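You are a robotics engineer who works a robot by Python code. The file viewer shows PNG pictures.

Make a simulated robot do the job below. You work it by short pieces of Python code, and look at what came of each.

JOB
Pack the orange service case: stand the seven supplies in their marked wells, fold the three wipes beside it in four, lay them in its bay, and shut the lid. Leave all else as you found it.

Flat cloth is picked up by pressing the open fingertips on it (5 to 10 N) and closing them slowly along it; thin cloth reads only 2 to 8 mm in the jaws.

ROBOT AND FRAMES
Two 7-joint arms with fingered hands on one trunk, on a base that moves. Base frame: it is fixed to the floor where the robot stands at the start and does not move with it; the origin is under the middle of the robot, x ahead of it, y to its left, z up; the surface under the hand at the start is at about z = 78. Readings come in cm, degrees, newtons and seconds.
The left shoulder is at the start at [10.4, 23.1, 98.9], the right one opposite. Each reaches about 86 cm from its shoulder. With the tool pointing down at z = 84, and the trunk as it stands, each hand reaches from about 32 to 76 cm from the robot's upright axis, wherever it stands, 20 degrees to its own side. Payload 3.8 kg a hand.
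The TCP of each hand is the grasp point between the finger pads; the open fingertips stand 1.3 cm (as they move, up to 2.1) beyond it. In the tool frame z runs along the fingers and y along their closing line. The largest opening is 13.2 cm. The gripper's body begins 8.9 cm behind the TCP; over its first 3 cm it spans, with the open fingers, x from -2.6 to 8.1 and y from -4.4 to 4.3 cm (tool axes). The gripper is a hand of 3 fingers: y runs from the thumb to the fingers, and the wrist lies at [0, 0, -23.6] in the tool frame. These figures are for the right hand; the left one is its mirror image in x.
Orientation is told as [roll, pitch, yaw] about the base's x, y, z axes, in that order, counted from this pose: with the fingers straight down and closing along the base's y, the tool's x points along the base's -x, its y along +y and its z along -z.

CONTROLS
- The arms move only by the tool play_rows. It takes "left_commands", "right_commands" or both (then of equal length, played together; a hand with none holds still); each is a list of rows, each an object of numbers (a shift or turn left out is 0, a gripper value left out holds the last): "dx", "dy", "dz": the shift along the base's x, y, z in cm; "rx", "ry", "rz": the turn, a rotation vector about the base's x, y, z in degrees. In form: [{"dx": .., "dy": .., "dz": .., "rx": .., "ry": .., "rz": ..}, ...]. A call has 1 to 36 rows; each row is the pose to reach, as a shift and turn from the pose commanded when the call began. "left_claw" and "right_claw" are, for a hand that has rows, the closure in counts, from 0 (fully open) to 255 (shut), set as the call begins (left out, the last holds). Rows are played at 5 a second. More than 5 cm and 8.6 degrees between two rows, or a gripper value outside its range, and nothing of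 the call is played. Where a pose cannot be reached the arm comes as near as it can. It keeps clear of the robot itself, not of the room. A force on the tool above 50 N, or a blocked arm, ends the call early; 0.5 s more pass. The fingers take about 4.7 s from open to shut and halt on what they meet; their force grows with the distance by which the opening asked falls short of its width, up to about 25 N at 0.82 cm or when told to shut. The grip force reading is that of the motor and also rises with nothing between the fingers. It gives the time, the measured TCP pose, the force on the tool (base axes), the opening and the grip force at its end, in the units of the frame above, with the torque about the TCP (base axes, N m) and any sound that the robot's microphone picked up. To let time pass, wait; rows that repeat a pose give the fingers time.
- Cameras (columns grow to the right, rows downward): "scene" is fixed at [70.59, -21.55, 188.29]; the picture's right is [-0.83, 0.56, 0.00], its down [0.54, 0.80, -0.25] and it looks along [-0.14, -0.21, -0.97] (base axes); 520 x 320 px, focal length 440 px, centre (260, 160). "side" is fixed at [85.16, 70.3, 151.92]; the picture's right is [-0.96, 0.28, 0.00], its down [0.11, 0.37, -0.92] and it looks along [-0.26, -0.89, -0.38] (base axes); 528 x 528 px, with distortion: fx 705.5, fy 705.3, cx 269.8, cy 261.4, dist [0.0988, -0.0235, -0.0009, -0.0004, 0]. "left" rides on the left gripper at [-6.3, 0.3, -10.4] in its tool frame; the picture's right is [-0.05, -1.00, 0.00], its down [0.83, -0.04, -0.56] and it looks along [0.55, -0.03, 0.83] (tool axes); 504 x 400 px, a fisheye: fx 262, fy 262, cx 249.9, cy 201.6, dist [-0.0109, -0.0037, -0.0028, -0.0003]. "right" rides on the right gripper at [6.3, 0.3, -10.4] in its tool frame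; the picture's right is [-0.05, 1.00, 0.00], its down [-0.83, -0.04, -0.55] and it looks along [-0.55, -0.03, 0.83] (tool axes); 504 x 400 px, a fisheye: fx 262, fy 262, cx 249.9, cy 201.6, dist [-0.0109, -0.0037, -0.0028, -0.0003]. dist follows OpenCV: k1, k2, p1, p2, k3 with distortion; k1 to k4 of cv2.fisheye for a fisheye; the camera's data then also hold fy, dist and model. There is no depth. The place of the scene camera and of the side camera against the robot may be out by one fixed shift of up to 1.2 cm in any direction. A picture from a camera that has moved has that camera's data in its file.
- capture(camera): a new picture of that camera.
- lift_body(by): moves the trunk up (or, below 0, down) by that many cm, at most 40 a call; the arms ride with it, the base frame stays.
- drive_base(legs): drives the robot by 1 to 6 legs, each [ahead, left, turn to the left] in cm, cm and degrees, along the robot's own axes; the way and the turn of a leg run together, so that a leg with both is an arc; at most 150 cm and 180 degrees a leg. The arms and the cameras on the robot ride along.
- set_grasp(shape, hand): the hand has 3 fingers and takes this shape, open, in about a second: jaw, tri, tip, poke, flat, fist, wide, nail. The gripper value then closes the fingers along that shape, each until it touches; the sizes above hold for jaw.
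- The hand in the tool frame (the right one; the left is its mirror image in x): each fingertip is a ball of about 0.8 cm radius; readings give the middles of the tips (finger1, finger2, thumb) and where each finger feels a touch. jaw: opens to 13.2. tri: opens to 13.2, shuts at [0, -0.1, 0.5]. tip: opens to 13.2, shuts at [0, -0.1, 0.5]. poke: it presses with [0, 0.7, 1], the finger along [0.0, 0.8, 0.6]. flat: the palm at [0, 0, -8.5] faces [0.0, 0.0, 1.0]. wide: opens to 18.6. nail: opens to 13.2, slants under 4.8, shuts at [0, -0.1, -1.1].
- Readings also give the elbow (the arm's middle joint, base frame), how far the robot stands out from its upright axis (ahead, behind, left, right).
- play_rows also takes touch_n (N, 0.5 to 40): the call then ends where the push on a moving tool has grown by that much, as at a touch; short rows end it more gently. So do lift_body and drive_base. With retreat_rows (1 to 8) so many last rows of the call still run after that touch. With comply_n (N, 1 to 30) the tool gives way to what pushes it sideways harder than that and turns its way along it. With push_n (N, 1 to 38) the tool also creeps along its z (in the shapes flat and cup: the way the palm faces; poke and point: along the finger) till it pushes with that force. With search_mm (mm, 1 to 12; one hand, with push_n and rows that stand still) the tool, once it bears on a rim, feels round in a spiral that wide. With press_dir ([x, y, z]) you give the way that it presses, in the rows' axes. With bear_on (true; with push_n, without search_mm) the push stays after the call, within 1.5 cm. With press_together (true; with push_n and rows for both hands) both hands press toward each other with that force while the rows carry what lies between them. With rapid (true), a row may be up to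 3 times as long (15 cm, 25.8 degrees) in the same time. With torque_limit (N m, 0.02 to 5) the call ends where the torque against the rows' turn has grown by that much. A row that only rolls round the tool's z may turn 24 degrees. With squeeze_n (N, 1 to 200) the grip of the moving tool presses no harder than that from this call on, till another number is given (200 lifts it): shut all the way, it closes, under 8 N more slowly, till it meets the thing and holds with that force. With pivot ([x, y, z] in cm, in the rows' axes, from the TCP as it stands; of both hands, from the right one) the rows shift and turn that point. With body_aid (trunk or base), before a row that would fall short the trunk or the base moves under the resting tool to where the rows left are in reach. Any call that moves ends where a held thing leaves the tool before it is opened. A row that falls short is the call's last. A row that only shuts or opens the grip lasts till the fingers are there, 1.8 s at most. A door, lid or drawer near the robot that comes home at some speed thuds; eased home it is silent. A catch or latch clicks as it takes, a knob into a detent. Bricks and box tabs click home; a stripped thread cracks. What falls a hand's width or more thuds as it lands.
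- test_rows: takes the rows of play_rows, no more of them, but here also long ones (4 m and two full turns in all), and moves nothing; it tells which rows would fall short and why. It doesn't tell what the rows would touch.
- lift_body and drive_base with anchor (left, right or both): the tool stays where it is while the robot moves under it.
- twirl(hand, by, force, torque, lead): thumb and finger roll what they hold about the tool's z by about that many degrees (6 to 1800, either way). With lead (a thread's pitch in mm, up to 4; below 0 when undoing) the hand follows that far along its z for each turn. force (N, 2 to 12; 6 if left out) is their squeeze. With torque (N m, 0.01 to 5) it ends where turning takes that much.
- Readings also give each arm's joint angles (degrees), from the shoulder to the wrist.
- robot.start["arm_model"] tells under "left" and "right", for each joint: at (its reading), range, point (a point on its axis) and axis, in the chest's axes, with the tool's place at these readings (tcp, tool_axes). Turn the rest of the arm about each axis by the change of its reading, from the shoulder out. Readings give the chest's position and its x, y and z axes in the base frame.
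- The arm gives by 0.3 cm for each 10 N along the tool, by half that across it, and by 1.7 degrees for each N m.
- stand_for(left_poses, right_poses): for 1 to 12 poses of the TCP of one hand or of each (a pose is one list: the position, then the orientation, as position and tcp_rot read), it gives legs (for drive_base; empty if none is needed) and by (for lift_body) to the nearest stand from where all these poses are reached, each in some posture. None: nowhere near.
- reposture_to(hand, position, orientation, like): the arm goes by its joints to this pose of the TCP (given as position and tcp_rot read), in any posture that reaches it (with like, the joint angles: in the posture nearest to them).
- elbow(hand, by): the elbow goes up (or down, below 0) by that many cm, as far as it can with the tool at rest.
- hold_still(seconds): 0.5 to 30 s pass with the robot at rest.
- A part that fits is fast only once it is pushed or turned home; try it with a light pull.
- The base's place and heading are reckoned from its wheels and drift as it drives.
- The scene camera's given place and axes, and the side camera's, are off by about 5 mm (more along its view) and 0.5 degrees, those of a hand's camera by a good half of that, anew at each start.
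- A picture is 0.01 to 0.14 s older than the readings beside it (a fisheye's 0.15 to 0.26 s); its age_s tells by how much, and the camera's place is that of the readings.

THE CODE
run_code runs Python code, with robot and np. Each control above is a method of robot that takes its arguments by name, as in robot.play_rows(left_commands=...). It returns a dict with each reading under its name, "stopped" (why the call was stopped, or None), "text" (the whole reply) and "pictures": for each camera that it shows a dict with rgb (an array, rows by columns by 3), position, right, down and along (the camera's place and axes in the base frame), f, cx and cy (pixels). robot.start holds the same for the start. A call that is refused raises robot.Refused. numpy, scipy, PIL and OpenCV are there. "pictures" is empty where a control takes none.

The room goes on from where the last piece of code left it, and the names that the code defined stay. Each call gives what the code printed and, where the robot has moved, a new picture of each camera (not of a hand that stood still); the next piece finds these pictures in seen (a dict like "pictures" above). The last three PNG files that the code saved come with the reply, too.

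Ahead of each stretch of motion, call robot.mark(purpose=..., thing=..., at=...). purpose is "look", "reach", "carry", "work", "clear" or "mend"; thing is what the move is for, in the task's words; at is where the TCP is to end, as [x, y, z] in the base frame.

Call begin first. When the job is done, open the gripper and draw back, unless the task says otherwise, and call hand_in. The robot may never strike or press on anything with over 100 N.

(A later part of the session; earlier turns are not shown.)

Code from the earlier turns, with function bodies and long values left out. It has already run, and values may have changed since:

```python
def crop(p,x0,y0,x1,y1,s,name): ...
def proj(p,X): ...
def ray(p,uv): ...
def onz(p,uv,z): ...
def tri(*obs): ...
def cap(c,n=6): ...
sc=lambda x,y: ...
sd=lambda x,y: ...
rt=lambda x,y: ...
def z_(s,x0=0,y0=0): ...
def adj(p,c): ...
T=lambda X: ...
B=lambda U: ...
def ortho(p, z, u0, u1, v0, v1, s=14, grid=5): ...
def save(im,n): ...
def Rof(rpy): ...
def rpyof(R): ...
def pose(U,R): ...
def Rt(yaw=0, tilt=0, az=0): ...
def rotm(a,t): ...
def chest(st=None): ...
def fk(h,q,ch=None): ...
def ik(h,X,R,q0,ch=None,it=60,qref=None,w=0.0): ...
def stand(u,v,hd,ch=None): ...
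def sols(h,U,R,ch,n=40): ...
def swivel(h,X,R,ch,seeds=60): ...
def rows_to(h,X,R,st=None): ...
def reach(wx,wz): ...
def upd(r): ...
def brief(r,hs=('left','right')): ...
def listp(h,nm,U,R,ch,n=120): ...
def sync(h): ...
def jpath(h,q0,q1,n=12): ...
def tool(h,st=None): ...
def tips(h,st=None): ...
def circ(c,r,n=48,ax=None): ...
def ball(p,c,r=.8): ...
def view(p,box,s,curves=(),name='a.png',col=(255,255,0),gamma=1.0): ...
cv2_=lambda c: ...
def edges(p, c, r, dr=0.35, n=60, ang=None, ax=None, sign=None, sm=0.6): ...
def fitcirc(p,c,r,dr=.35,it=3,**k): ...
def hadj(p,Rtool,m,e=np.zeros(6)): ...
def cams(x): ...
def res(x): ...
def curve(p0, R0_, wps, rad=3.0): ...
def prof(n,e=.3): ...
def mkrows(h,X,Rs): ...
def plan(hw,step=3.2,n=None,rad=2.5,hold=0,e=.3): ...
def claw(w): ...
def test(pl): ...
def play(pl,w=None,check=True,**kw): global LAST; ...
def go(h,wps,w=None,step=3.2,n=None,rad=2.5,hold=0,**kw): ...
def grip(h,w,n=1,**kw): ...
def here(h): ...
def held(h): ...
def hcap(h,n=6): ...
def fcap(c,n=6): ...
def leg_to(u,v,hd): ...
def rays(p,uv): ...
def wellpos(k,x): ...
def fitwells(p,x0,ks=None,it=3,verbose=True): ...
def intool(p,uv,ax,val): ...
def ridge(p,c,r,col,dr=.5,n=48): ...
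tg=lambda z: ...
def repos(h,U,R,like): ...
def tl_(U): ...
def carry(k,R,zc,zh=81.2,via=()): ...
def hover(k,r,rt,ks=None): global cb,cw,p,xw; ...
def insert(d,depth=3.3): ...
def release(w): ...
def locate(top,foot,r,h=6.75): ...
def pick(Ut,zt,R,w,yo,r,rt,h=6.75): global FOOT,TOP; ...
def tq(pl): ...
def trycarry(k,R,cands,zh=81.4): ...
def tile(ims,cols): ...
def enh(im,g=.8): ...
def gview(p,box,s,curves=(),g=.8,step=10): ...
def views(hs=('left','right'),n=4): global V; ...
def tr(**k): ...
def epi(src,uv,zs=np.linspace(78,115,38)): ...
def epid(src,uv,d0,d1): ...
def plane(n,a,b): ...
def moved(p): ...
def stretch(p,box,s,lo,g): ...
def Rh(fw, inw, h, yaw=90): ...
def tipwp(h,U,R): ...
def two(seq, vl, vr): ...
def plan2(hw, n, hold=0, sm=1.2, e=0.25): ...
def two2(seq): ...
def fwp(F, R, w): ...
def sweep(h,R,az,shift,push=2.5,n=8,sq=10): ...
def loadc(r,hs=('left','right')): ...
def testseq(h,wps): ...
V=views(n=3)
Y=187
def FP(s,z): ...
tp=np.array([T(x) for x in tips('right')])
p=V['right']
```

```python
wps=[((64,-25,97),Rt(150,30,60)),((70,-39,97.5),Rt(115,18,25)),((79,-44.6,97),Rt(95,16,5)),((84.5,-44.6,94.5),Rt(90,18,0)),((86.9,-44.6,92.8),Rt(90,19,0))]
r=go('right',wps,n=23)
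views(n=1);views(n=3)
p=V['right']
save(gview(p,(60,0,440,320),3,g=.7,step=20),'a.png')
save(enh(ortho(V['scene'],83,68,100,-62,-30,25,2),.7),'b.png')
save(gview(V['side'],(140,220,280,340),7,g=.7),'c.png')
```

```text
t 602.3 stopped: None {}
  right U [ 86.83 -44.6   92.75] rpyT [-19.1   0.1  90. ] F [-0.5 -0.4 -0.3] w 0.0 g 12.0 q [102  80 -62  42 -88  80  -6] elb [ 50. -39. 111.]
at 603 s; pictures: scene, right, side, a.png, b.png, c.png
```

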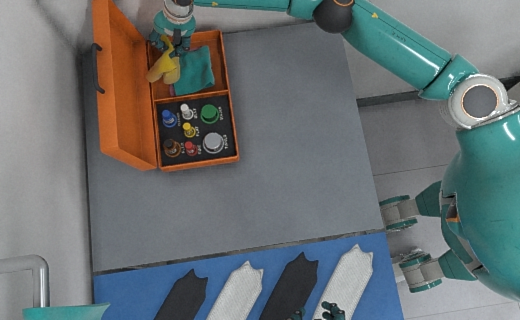

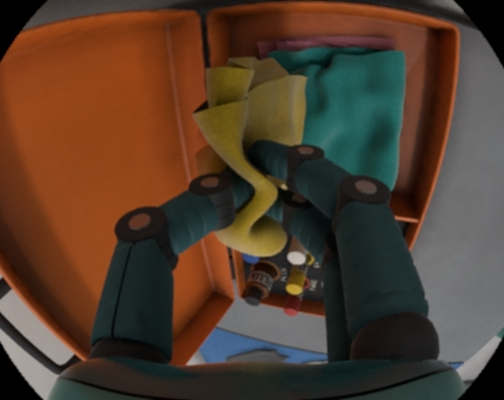

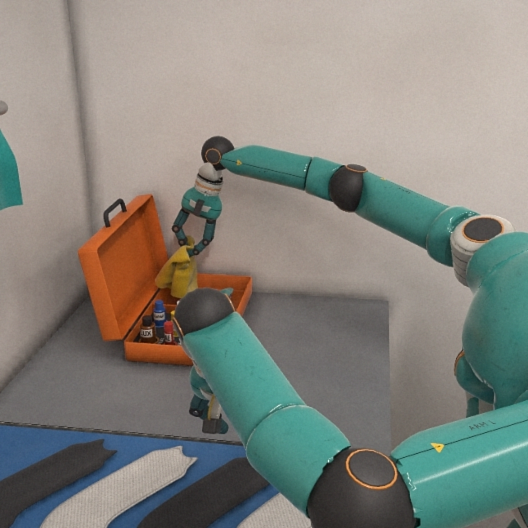

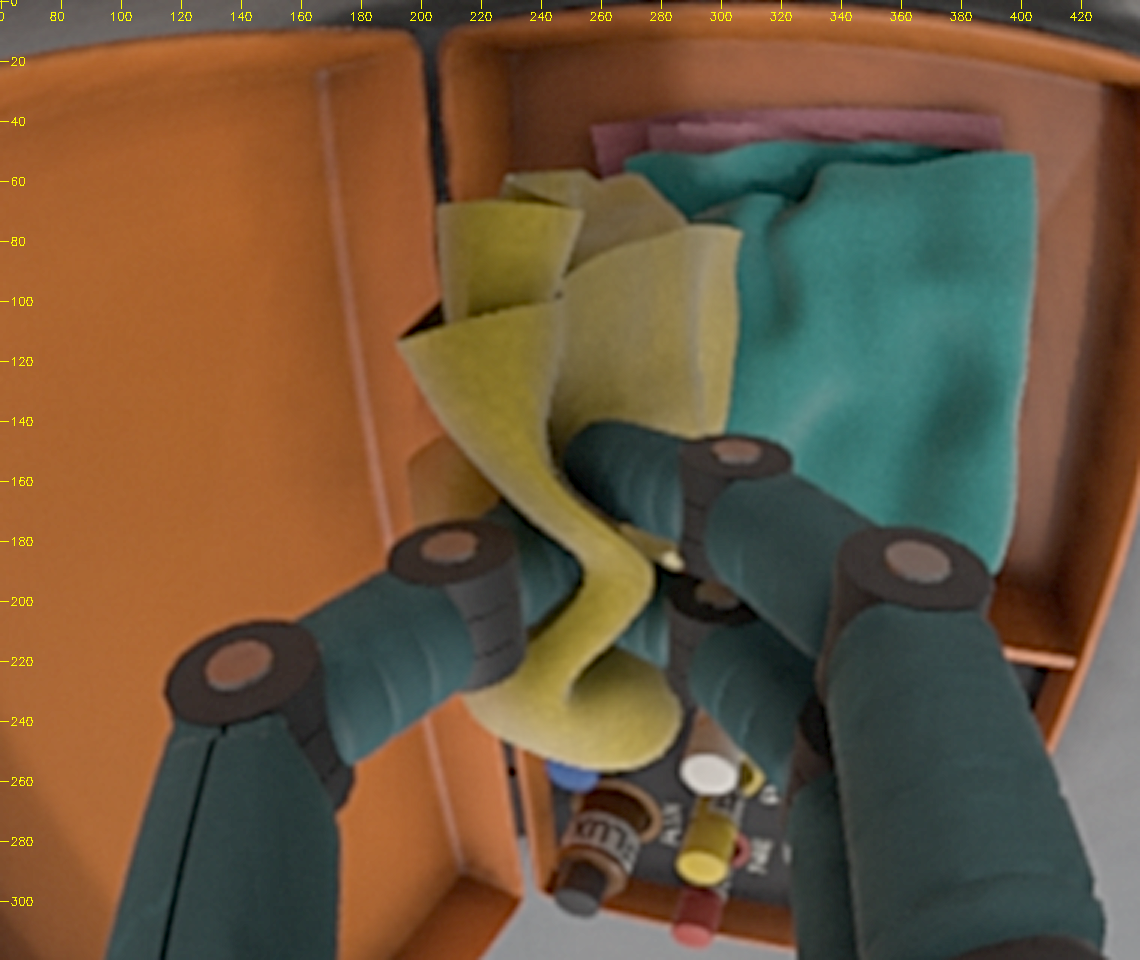

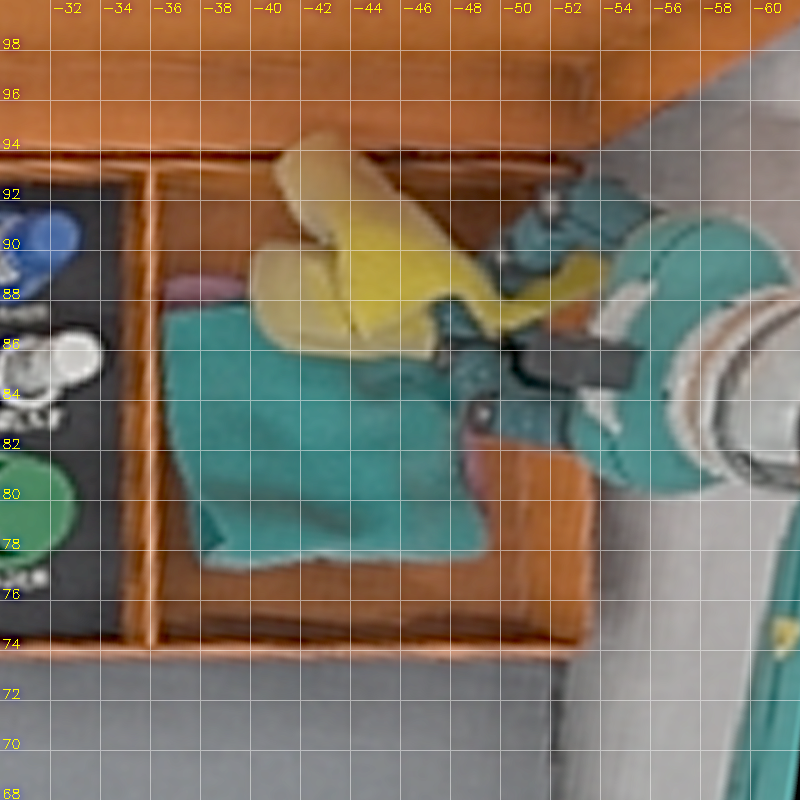

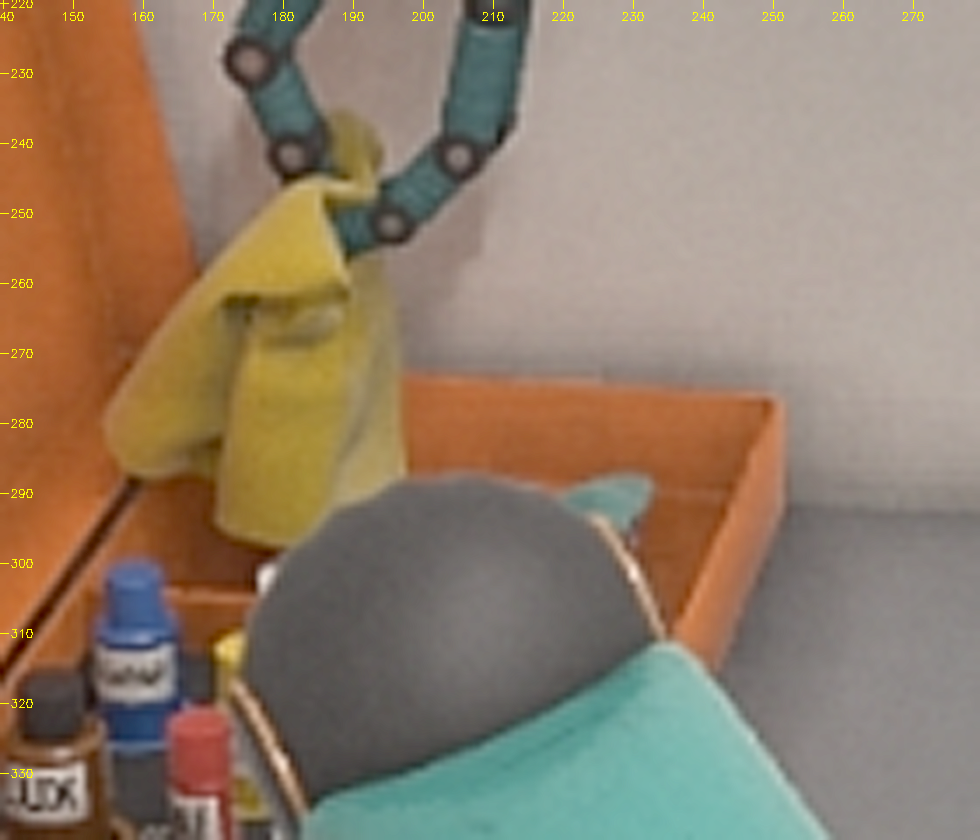

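```python
wps=[((89.2,-44.9,91.6),Rt(90,26,0)),((89.0,-44.9,89.9),Rt(90,26,0)),((86.6,-44.9,88.7),Rt(90,24,0)),((84.2,-44.9,86.8),Rt(90,20,0))]
r=go('right',wps,n=11,rad=.8)
views(n=3)
p=V['right']
save(gview(p,(60,0,440,320),3,g=.7,step=20),'a.png')
save(enh(ortho(V['scene'],81,68,100,-62,-30,25,2),.7),'b.png')
save(gview(V['side'],(140,220,280,340),7,g=.7),'c.png')
```

```text
t 605.3 stopped: None {}
  right U [ 84.19 -44.84  86.73] rpyT [-20.3   0.2  89.9] F [-0.4 -0.1  0. ] w 0.0 g 12.3 q [ 89  88 -61  59 -84  69   1] elb [ 46. -42. 109.]
at 605 s; pictures: scene, right, side, a.png, b.png, c.png
```

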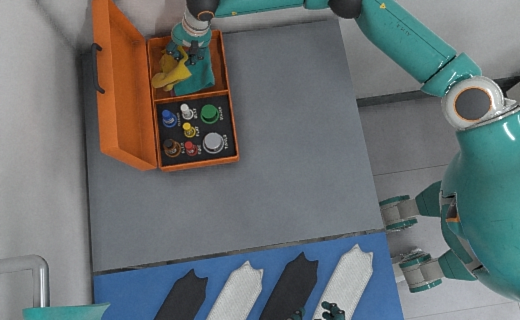

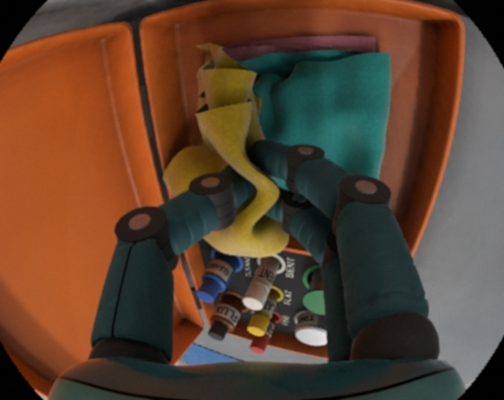

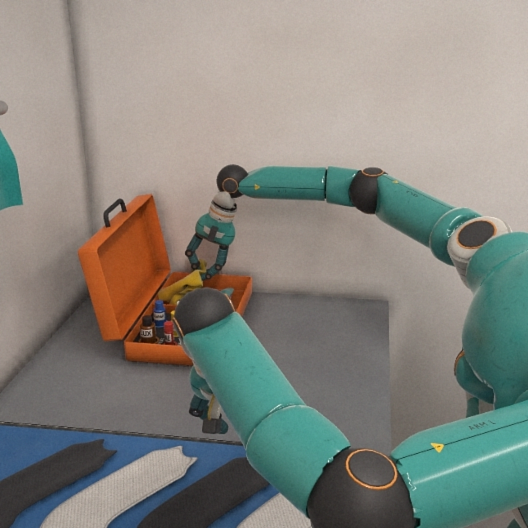

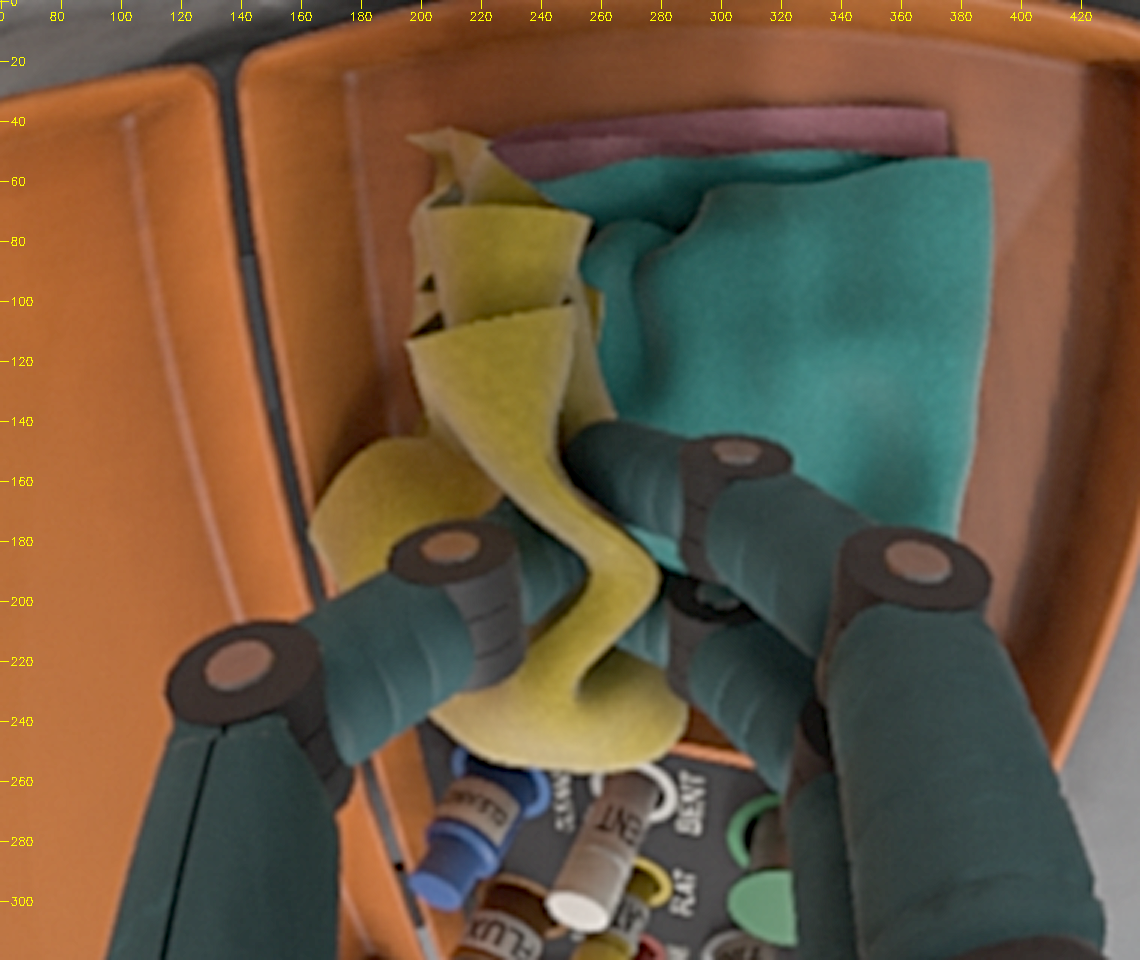

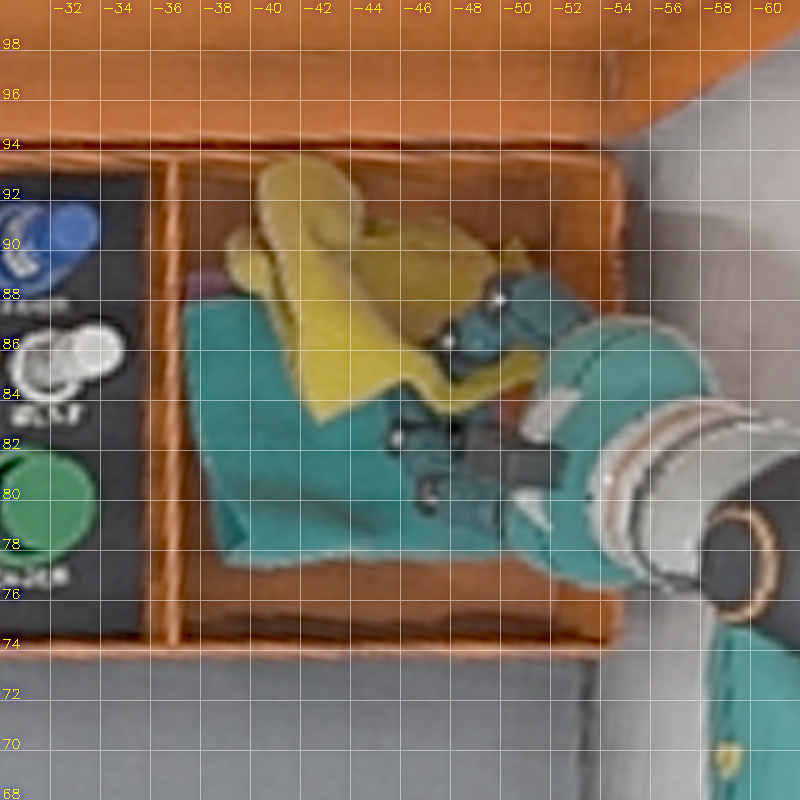

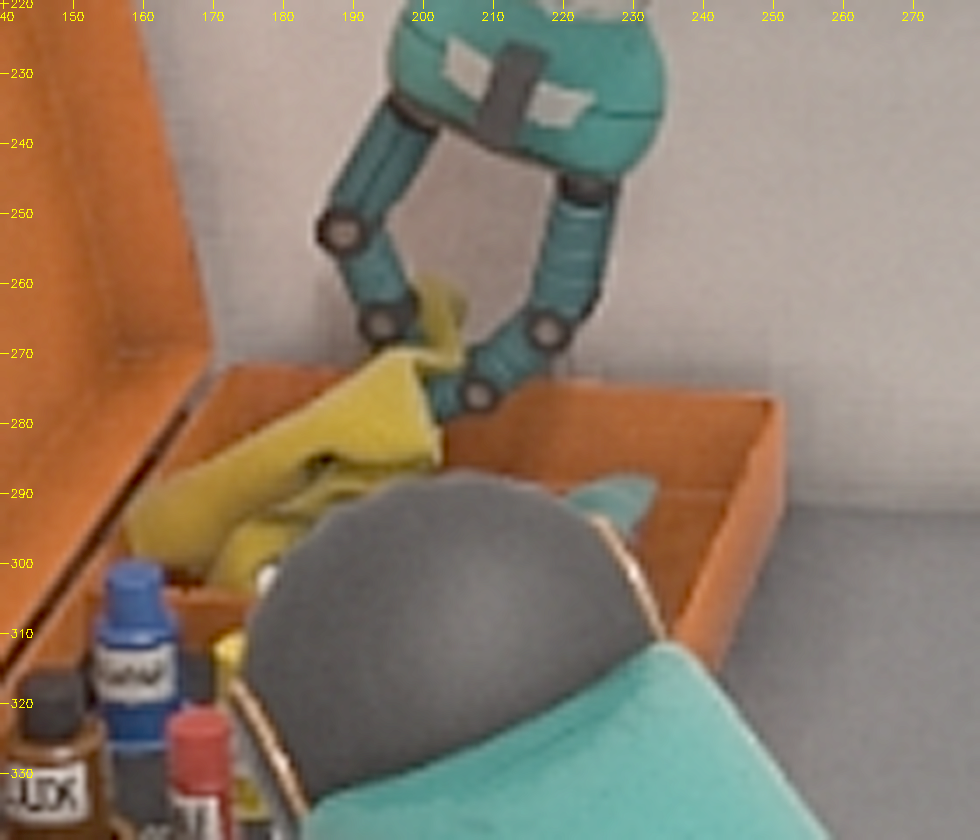

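```python
wps=[((82.2,-44.9,84.5),Rt(90,15,0)),((80.4,-44.9,82.3),Rt(90,10,0))]
r=go('right',wps,n=7,rad=.8)
views(n=3)
p=V['right']
save(gview(p,(60,0,440,320),3,g=.7,step=20),'a.png')
save(enh(ortho(V['scene'],81,68,100,-62,-30,25,2),.7),'b.png')
```

```text
t 607.1 stopped: None {}
  right U [ 80.41 -44.88  82.23] rpyT [-10.2   0.3  90. ] F [-0.2 -0.3  0.2] w 0.0 g 12.5 q [ 86  87 -63  58 -83  74   1] elb [ 47. -42. 108.]
at 607 s; pictures: scene, right, side, a.png, b.png
```

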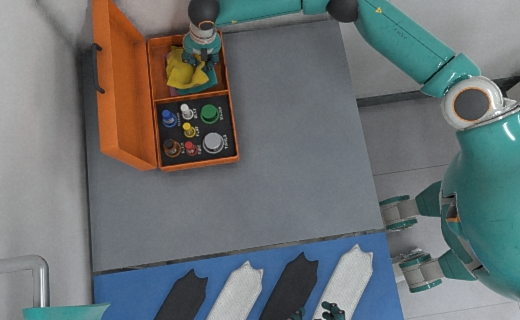

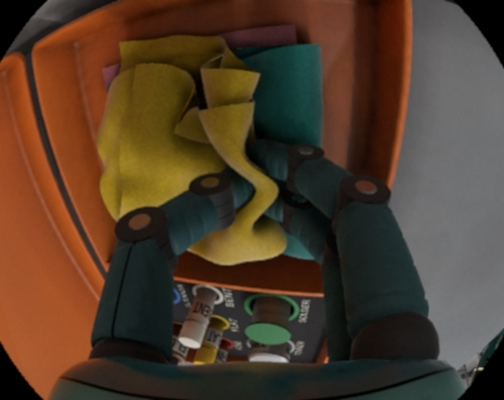

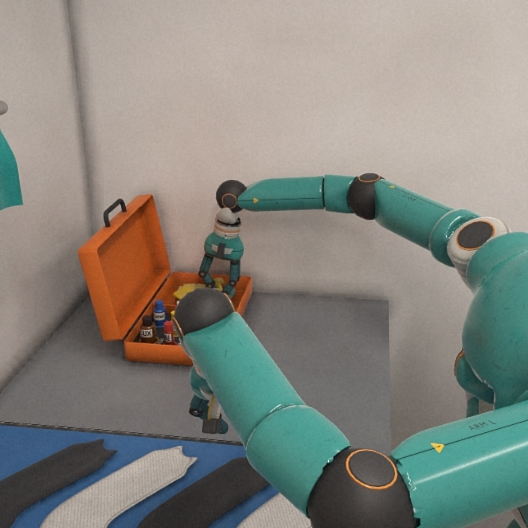

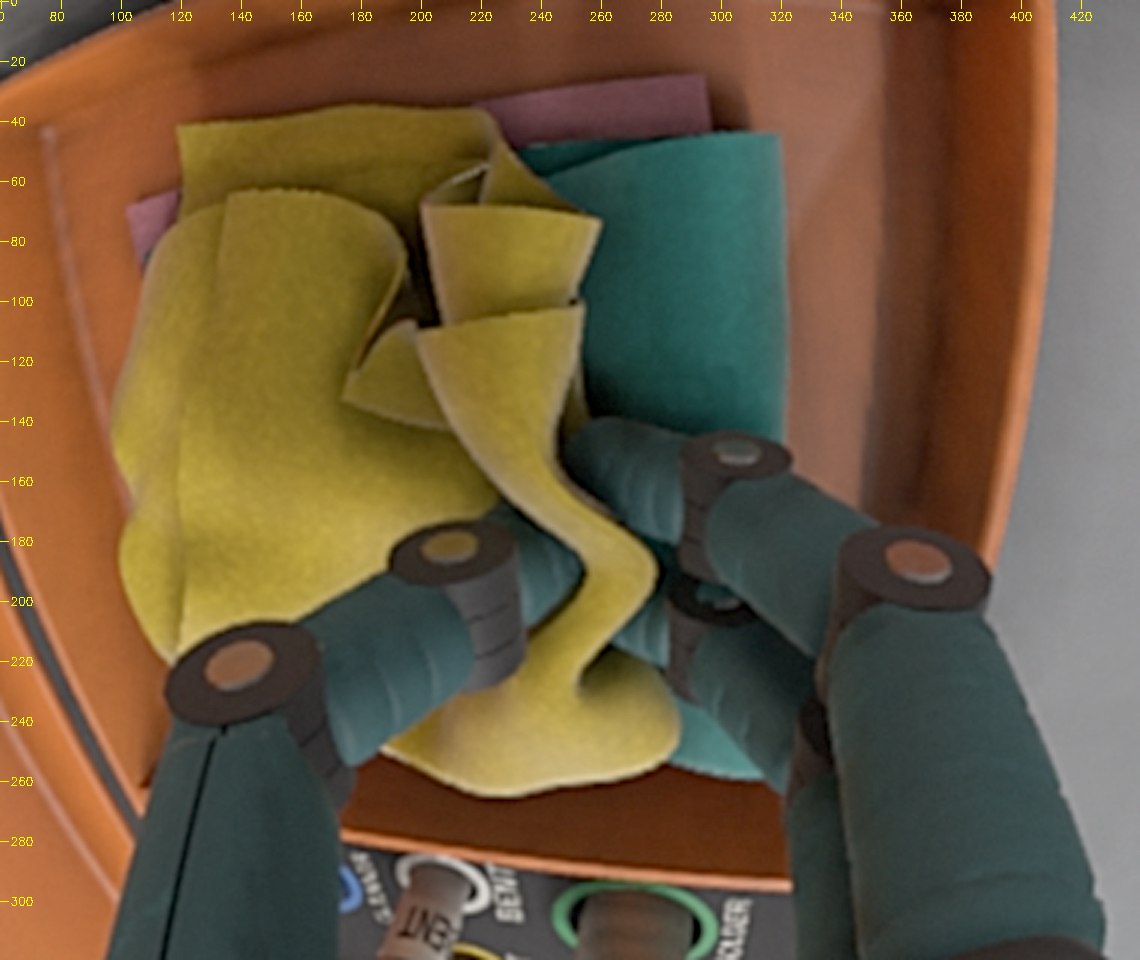

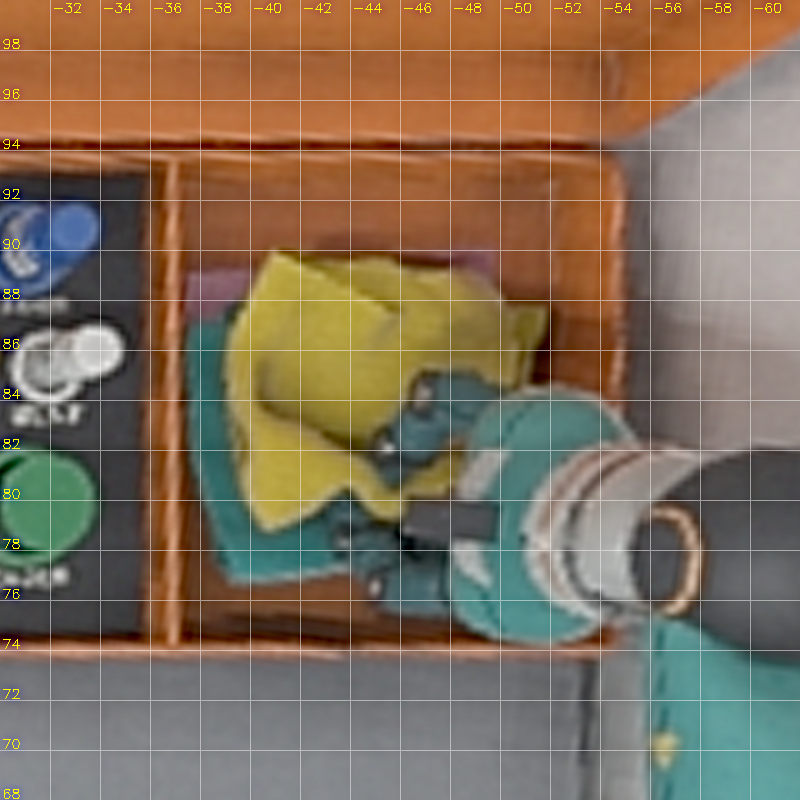

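```python
robot.mark(purpose='clear',thing='yellow wipe',at=[float(x) for x in B((77.3,-42,91))])
r=go('right',[((80.3,-44.9,82.0),Rt(90,5,0))],w=2.0,n=4,squeeze_n=200)
r=go('right',[((79.0,-44.9,82.0),Rt(90,1,0)),((78.2,-44.9,83.4),Rt(90,0,0)),((76.9,-44.7,84.6),Rt(90,0,0)),((76.8,-44,88),Rt(90,4,0)),((77.3,-42,91),Rt(90,6,0))],n=11,rad=.6)
views()
p=V['right']
save(gview(p,(60,0,360,220),4,g=.7,step=20),'a.png')
save(enh(ortho(V['scene'],81,68,100,-62,-30,25,2),.7),'b.png')
save(tile([gview(V['side'],(160,260,260,330),8,g=.7),gview(V['left'],(290,260,380,320),8,g=.7)],2),'c.png')
```

```text
t 608.2 stopped: None {}
  right U [ 80.25 -44.84  81.88] rpyT [-5.3 -0.1 90.1] F [-0.2 -0.2  0.2] w 2.12 g 0.0 q [ 89  82 -64  50 -84  81  -3] elb [ 49. -40. 107.]
t 610.7 stopped: None {}
  right U [ 77.23 -42.01  90.97] rpyT [-6.   0.2 90. ] F [-0.4 -0.5 -0.1] w 2.12 g 0.1 q [ 94  92 -61  67 -84  89   7] elb [ 45. -43. 112.]
at 611 s; pictures: scene, right, side, a.png, b.png, c.png
```

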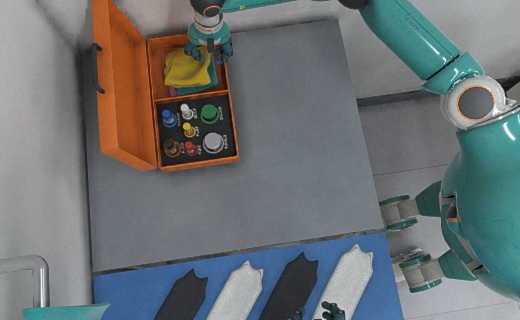

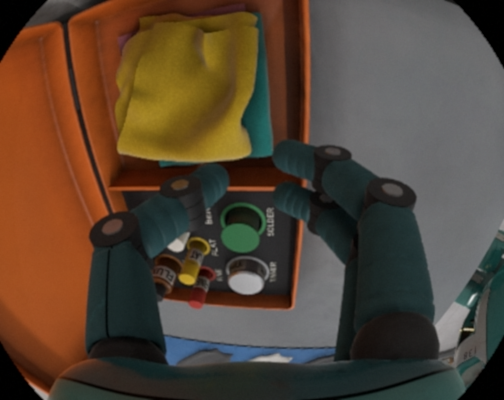

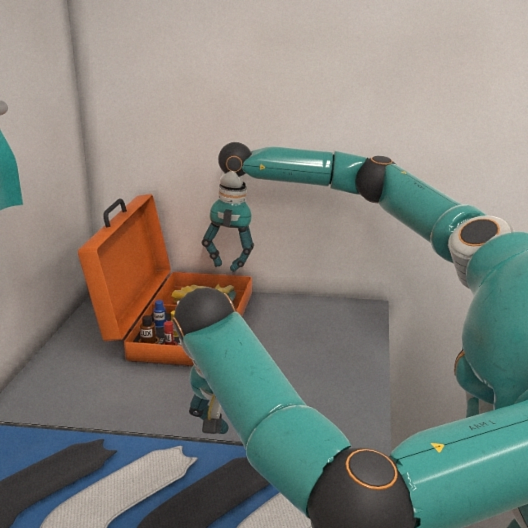

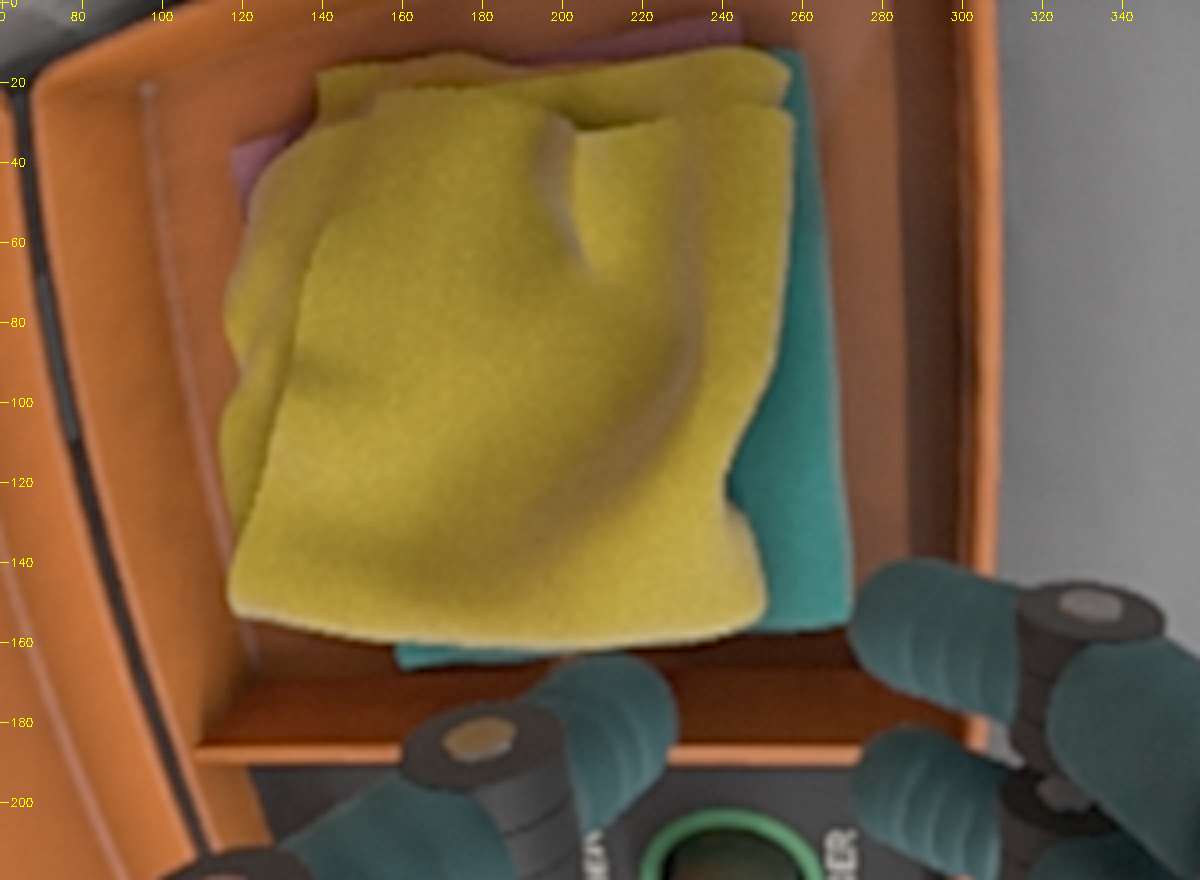

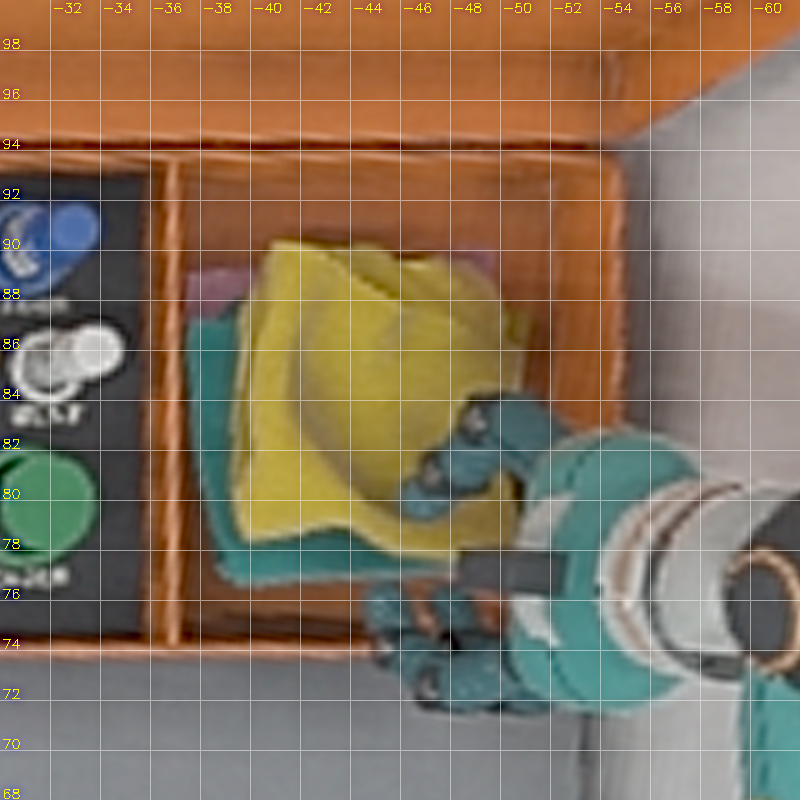

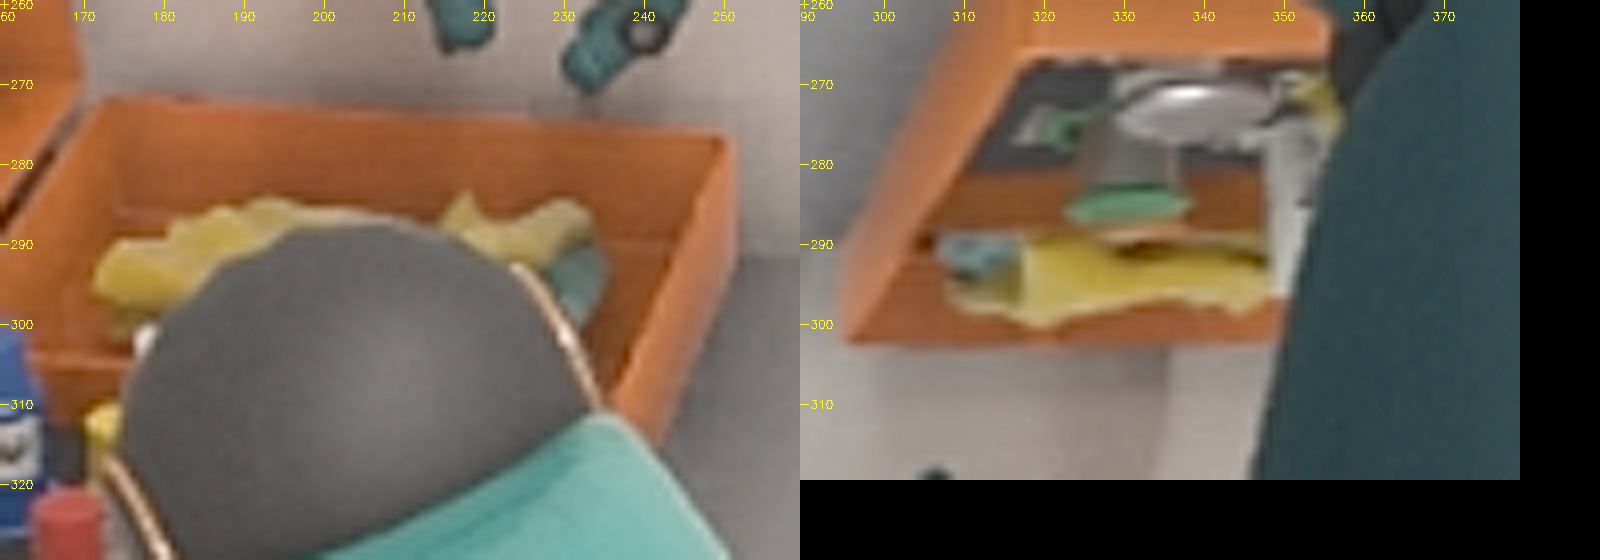

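```python
def spx(u,v,z): return proj(V['scene'],B(np.array([[u,v,z]])))[0]
print('far-left corner',tr(scene=tuple(spx(90.3,-41,81)),right=(117,150),side=(171.5,293)))
print('near-left corner',tr(scene=tuple(spx(78.3,-39.6,81)),right=(250,154)))
print('near-left corner L',tr(left=(318.5,298),right=(249,152)))
print('tube mid',tr(scene=tuple(spx(84,-39.5,81)),right=(190,161)))
print('wrinkle',tr(side=(217.5,283.5),right=(200,27)))
save(gview(V['side'],(70,180,260,370),5,g=.8),'a.png')
save(gview(V['scene'],(80,0,250,180),5,g=.8),'b.png')
```

```text
far-left corner (array([ 90.17, -40.58,  82.53]), [0.31, 0.34, 0.15])
near-left corner (array([ 78.36, -39.36,  81.53]), [0.09, 0.09])
near-left corner L (array([ 78.16, -40.5 ,  83.7 ]), [0.08, 0.08])
tube mid (array([ 83.79, -39.02,  81.93]), [0.12, 0.12])
wrinkle (array([ 81.54, -50.12,  81.3 ]), [0.12, 0.12])
at 611 s; pictures: a.png, b.png
```

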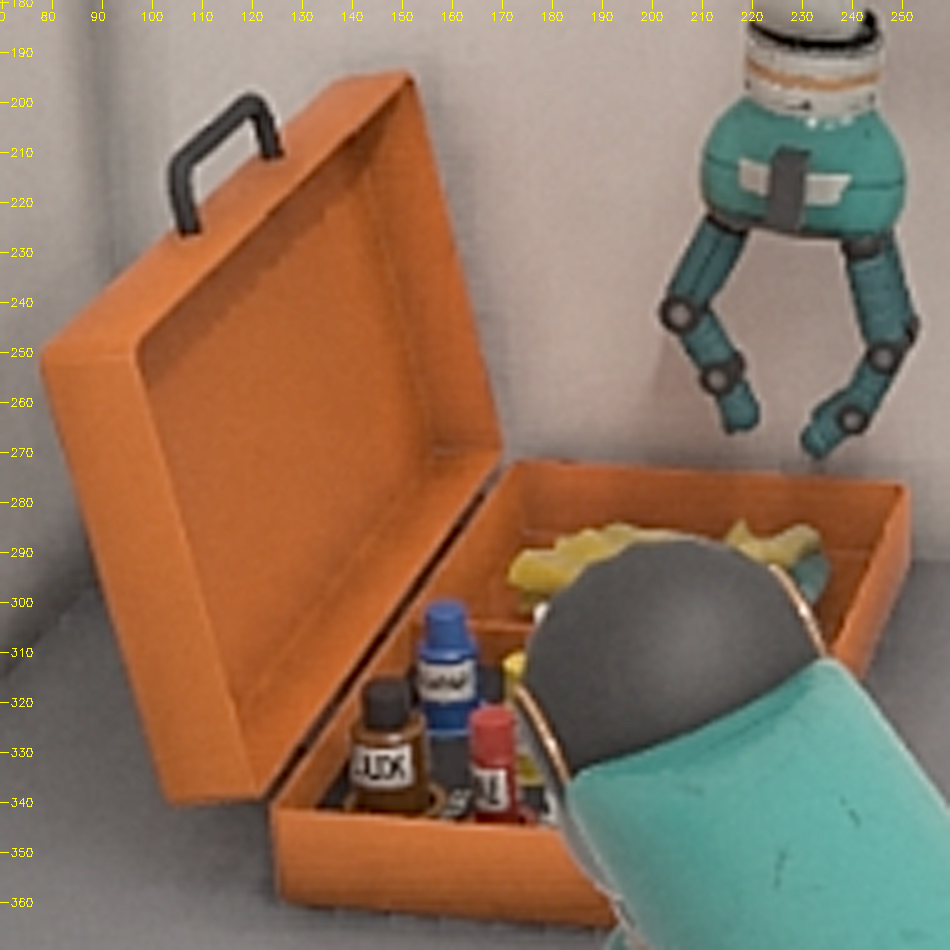

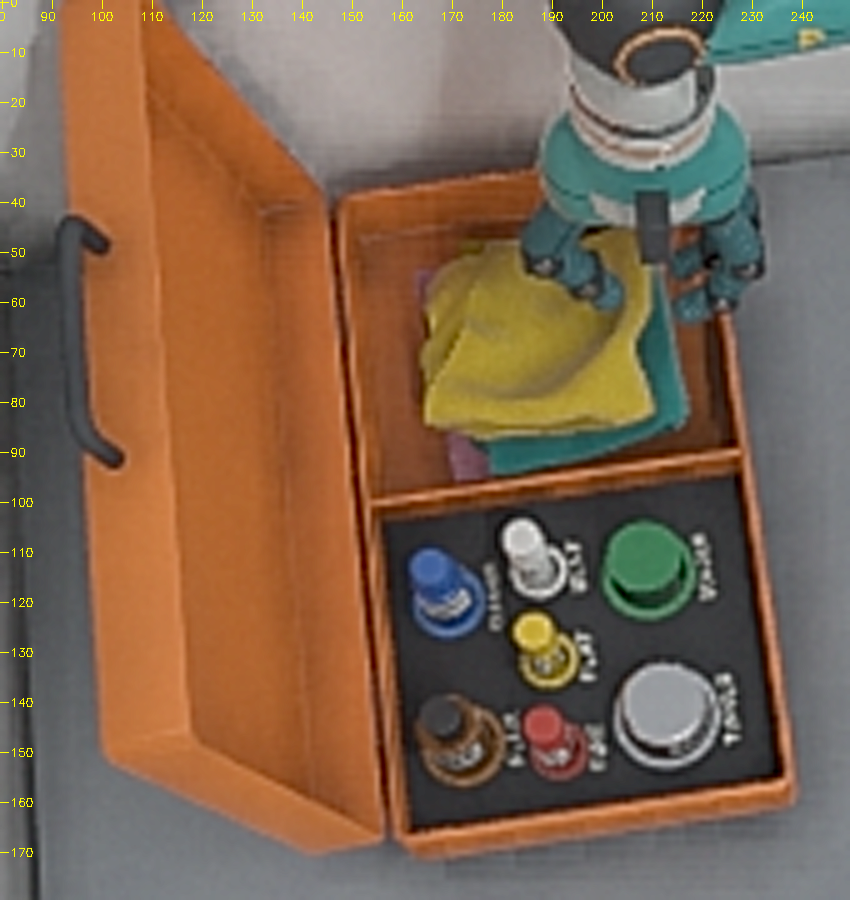

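```python
R=Rt(90,5,0)
robot.mark(purpose='work',thing='yellow wipe',at=[float(x) for x in B((84.0,-41.0,81.4))])
r=go('right',[((82.5,-41.2,87.5),R),((84.0,-41.1,83.4),R)],w=5.6,n=8)
r=go('right',[((84.0,-41.1,80.6),R)],n=5,touch_n=3)
print(np.array([T(x) for x in tips('right')]).round(2))
r=go('right',[((83.6,-41.1,86),R),((81,-39.5,92),Rt(90,12,0))],n=7)
views()
p=V['right']
save(gview(p,(100,0,400,220),4,g=.7,step=20),'a.png')
save(enh(ortho(V['scene'],81,68,100,-62,-30,25,2),.7),'b.png')
save(tile([gview(V['side'],(160,260,260,330),8,g=.7),gview(V['left'],(290,260,380,320),8,g=.7)],2),'c.png')
```

```text
t 612.8 stopped: None {}
  right U [ 83.98 -41.09  83.37] rpyT [-5.3 -0.1 90.1] F [-0.5 -0.3  0.3] w 5.56 g 0.0 q [ 96  73 -63  40 -89  85  -3] elb [ 52. -36. 107.]
t 614.9 stopped: stopped in row 5 (right hand): the force on the tool changed by as much as was asked; the commanded pose now lies on the row's line, as far along as the tool got {}
  right U [ 83.95 -41.09  80.79] rpyT [-5.3  0.  90. ] F [-0.1 -0.5  2.3] w 5.52 g 0.1 q [ 93  72 -63  39 -89  82  -4] elb [ 52. -36. 106.]
[[ 80.47 -42.35  80.  ]
 [ 80.36 -39.87  79.94]
 [ 87.69 -41.13  80.77]]
t 616.8 stopped: None {}
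  right U [ 81.02 -39.48  91.88] rpyT [-11.7  -0.1  89.9] F [-0.4 -0.4 -0.2] w 5.55 g 0.1 q [ 96  88 -59  66 -87  86  10] elb [ 47. -42. 111.]
at 617 s; pictures: scene, right, side, a.png, b.png, c.png
```

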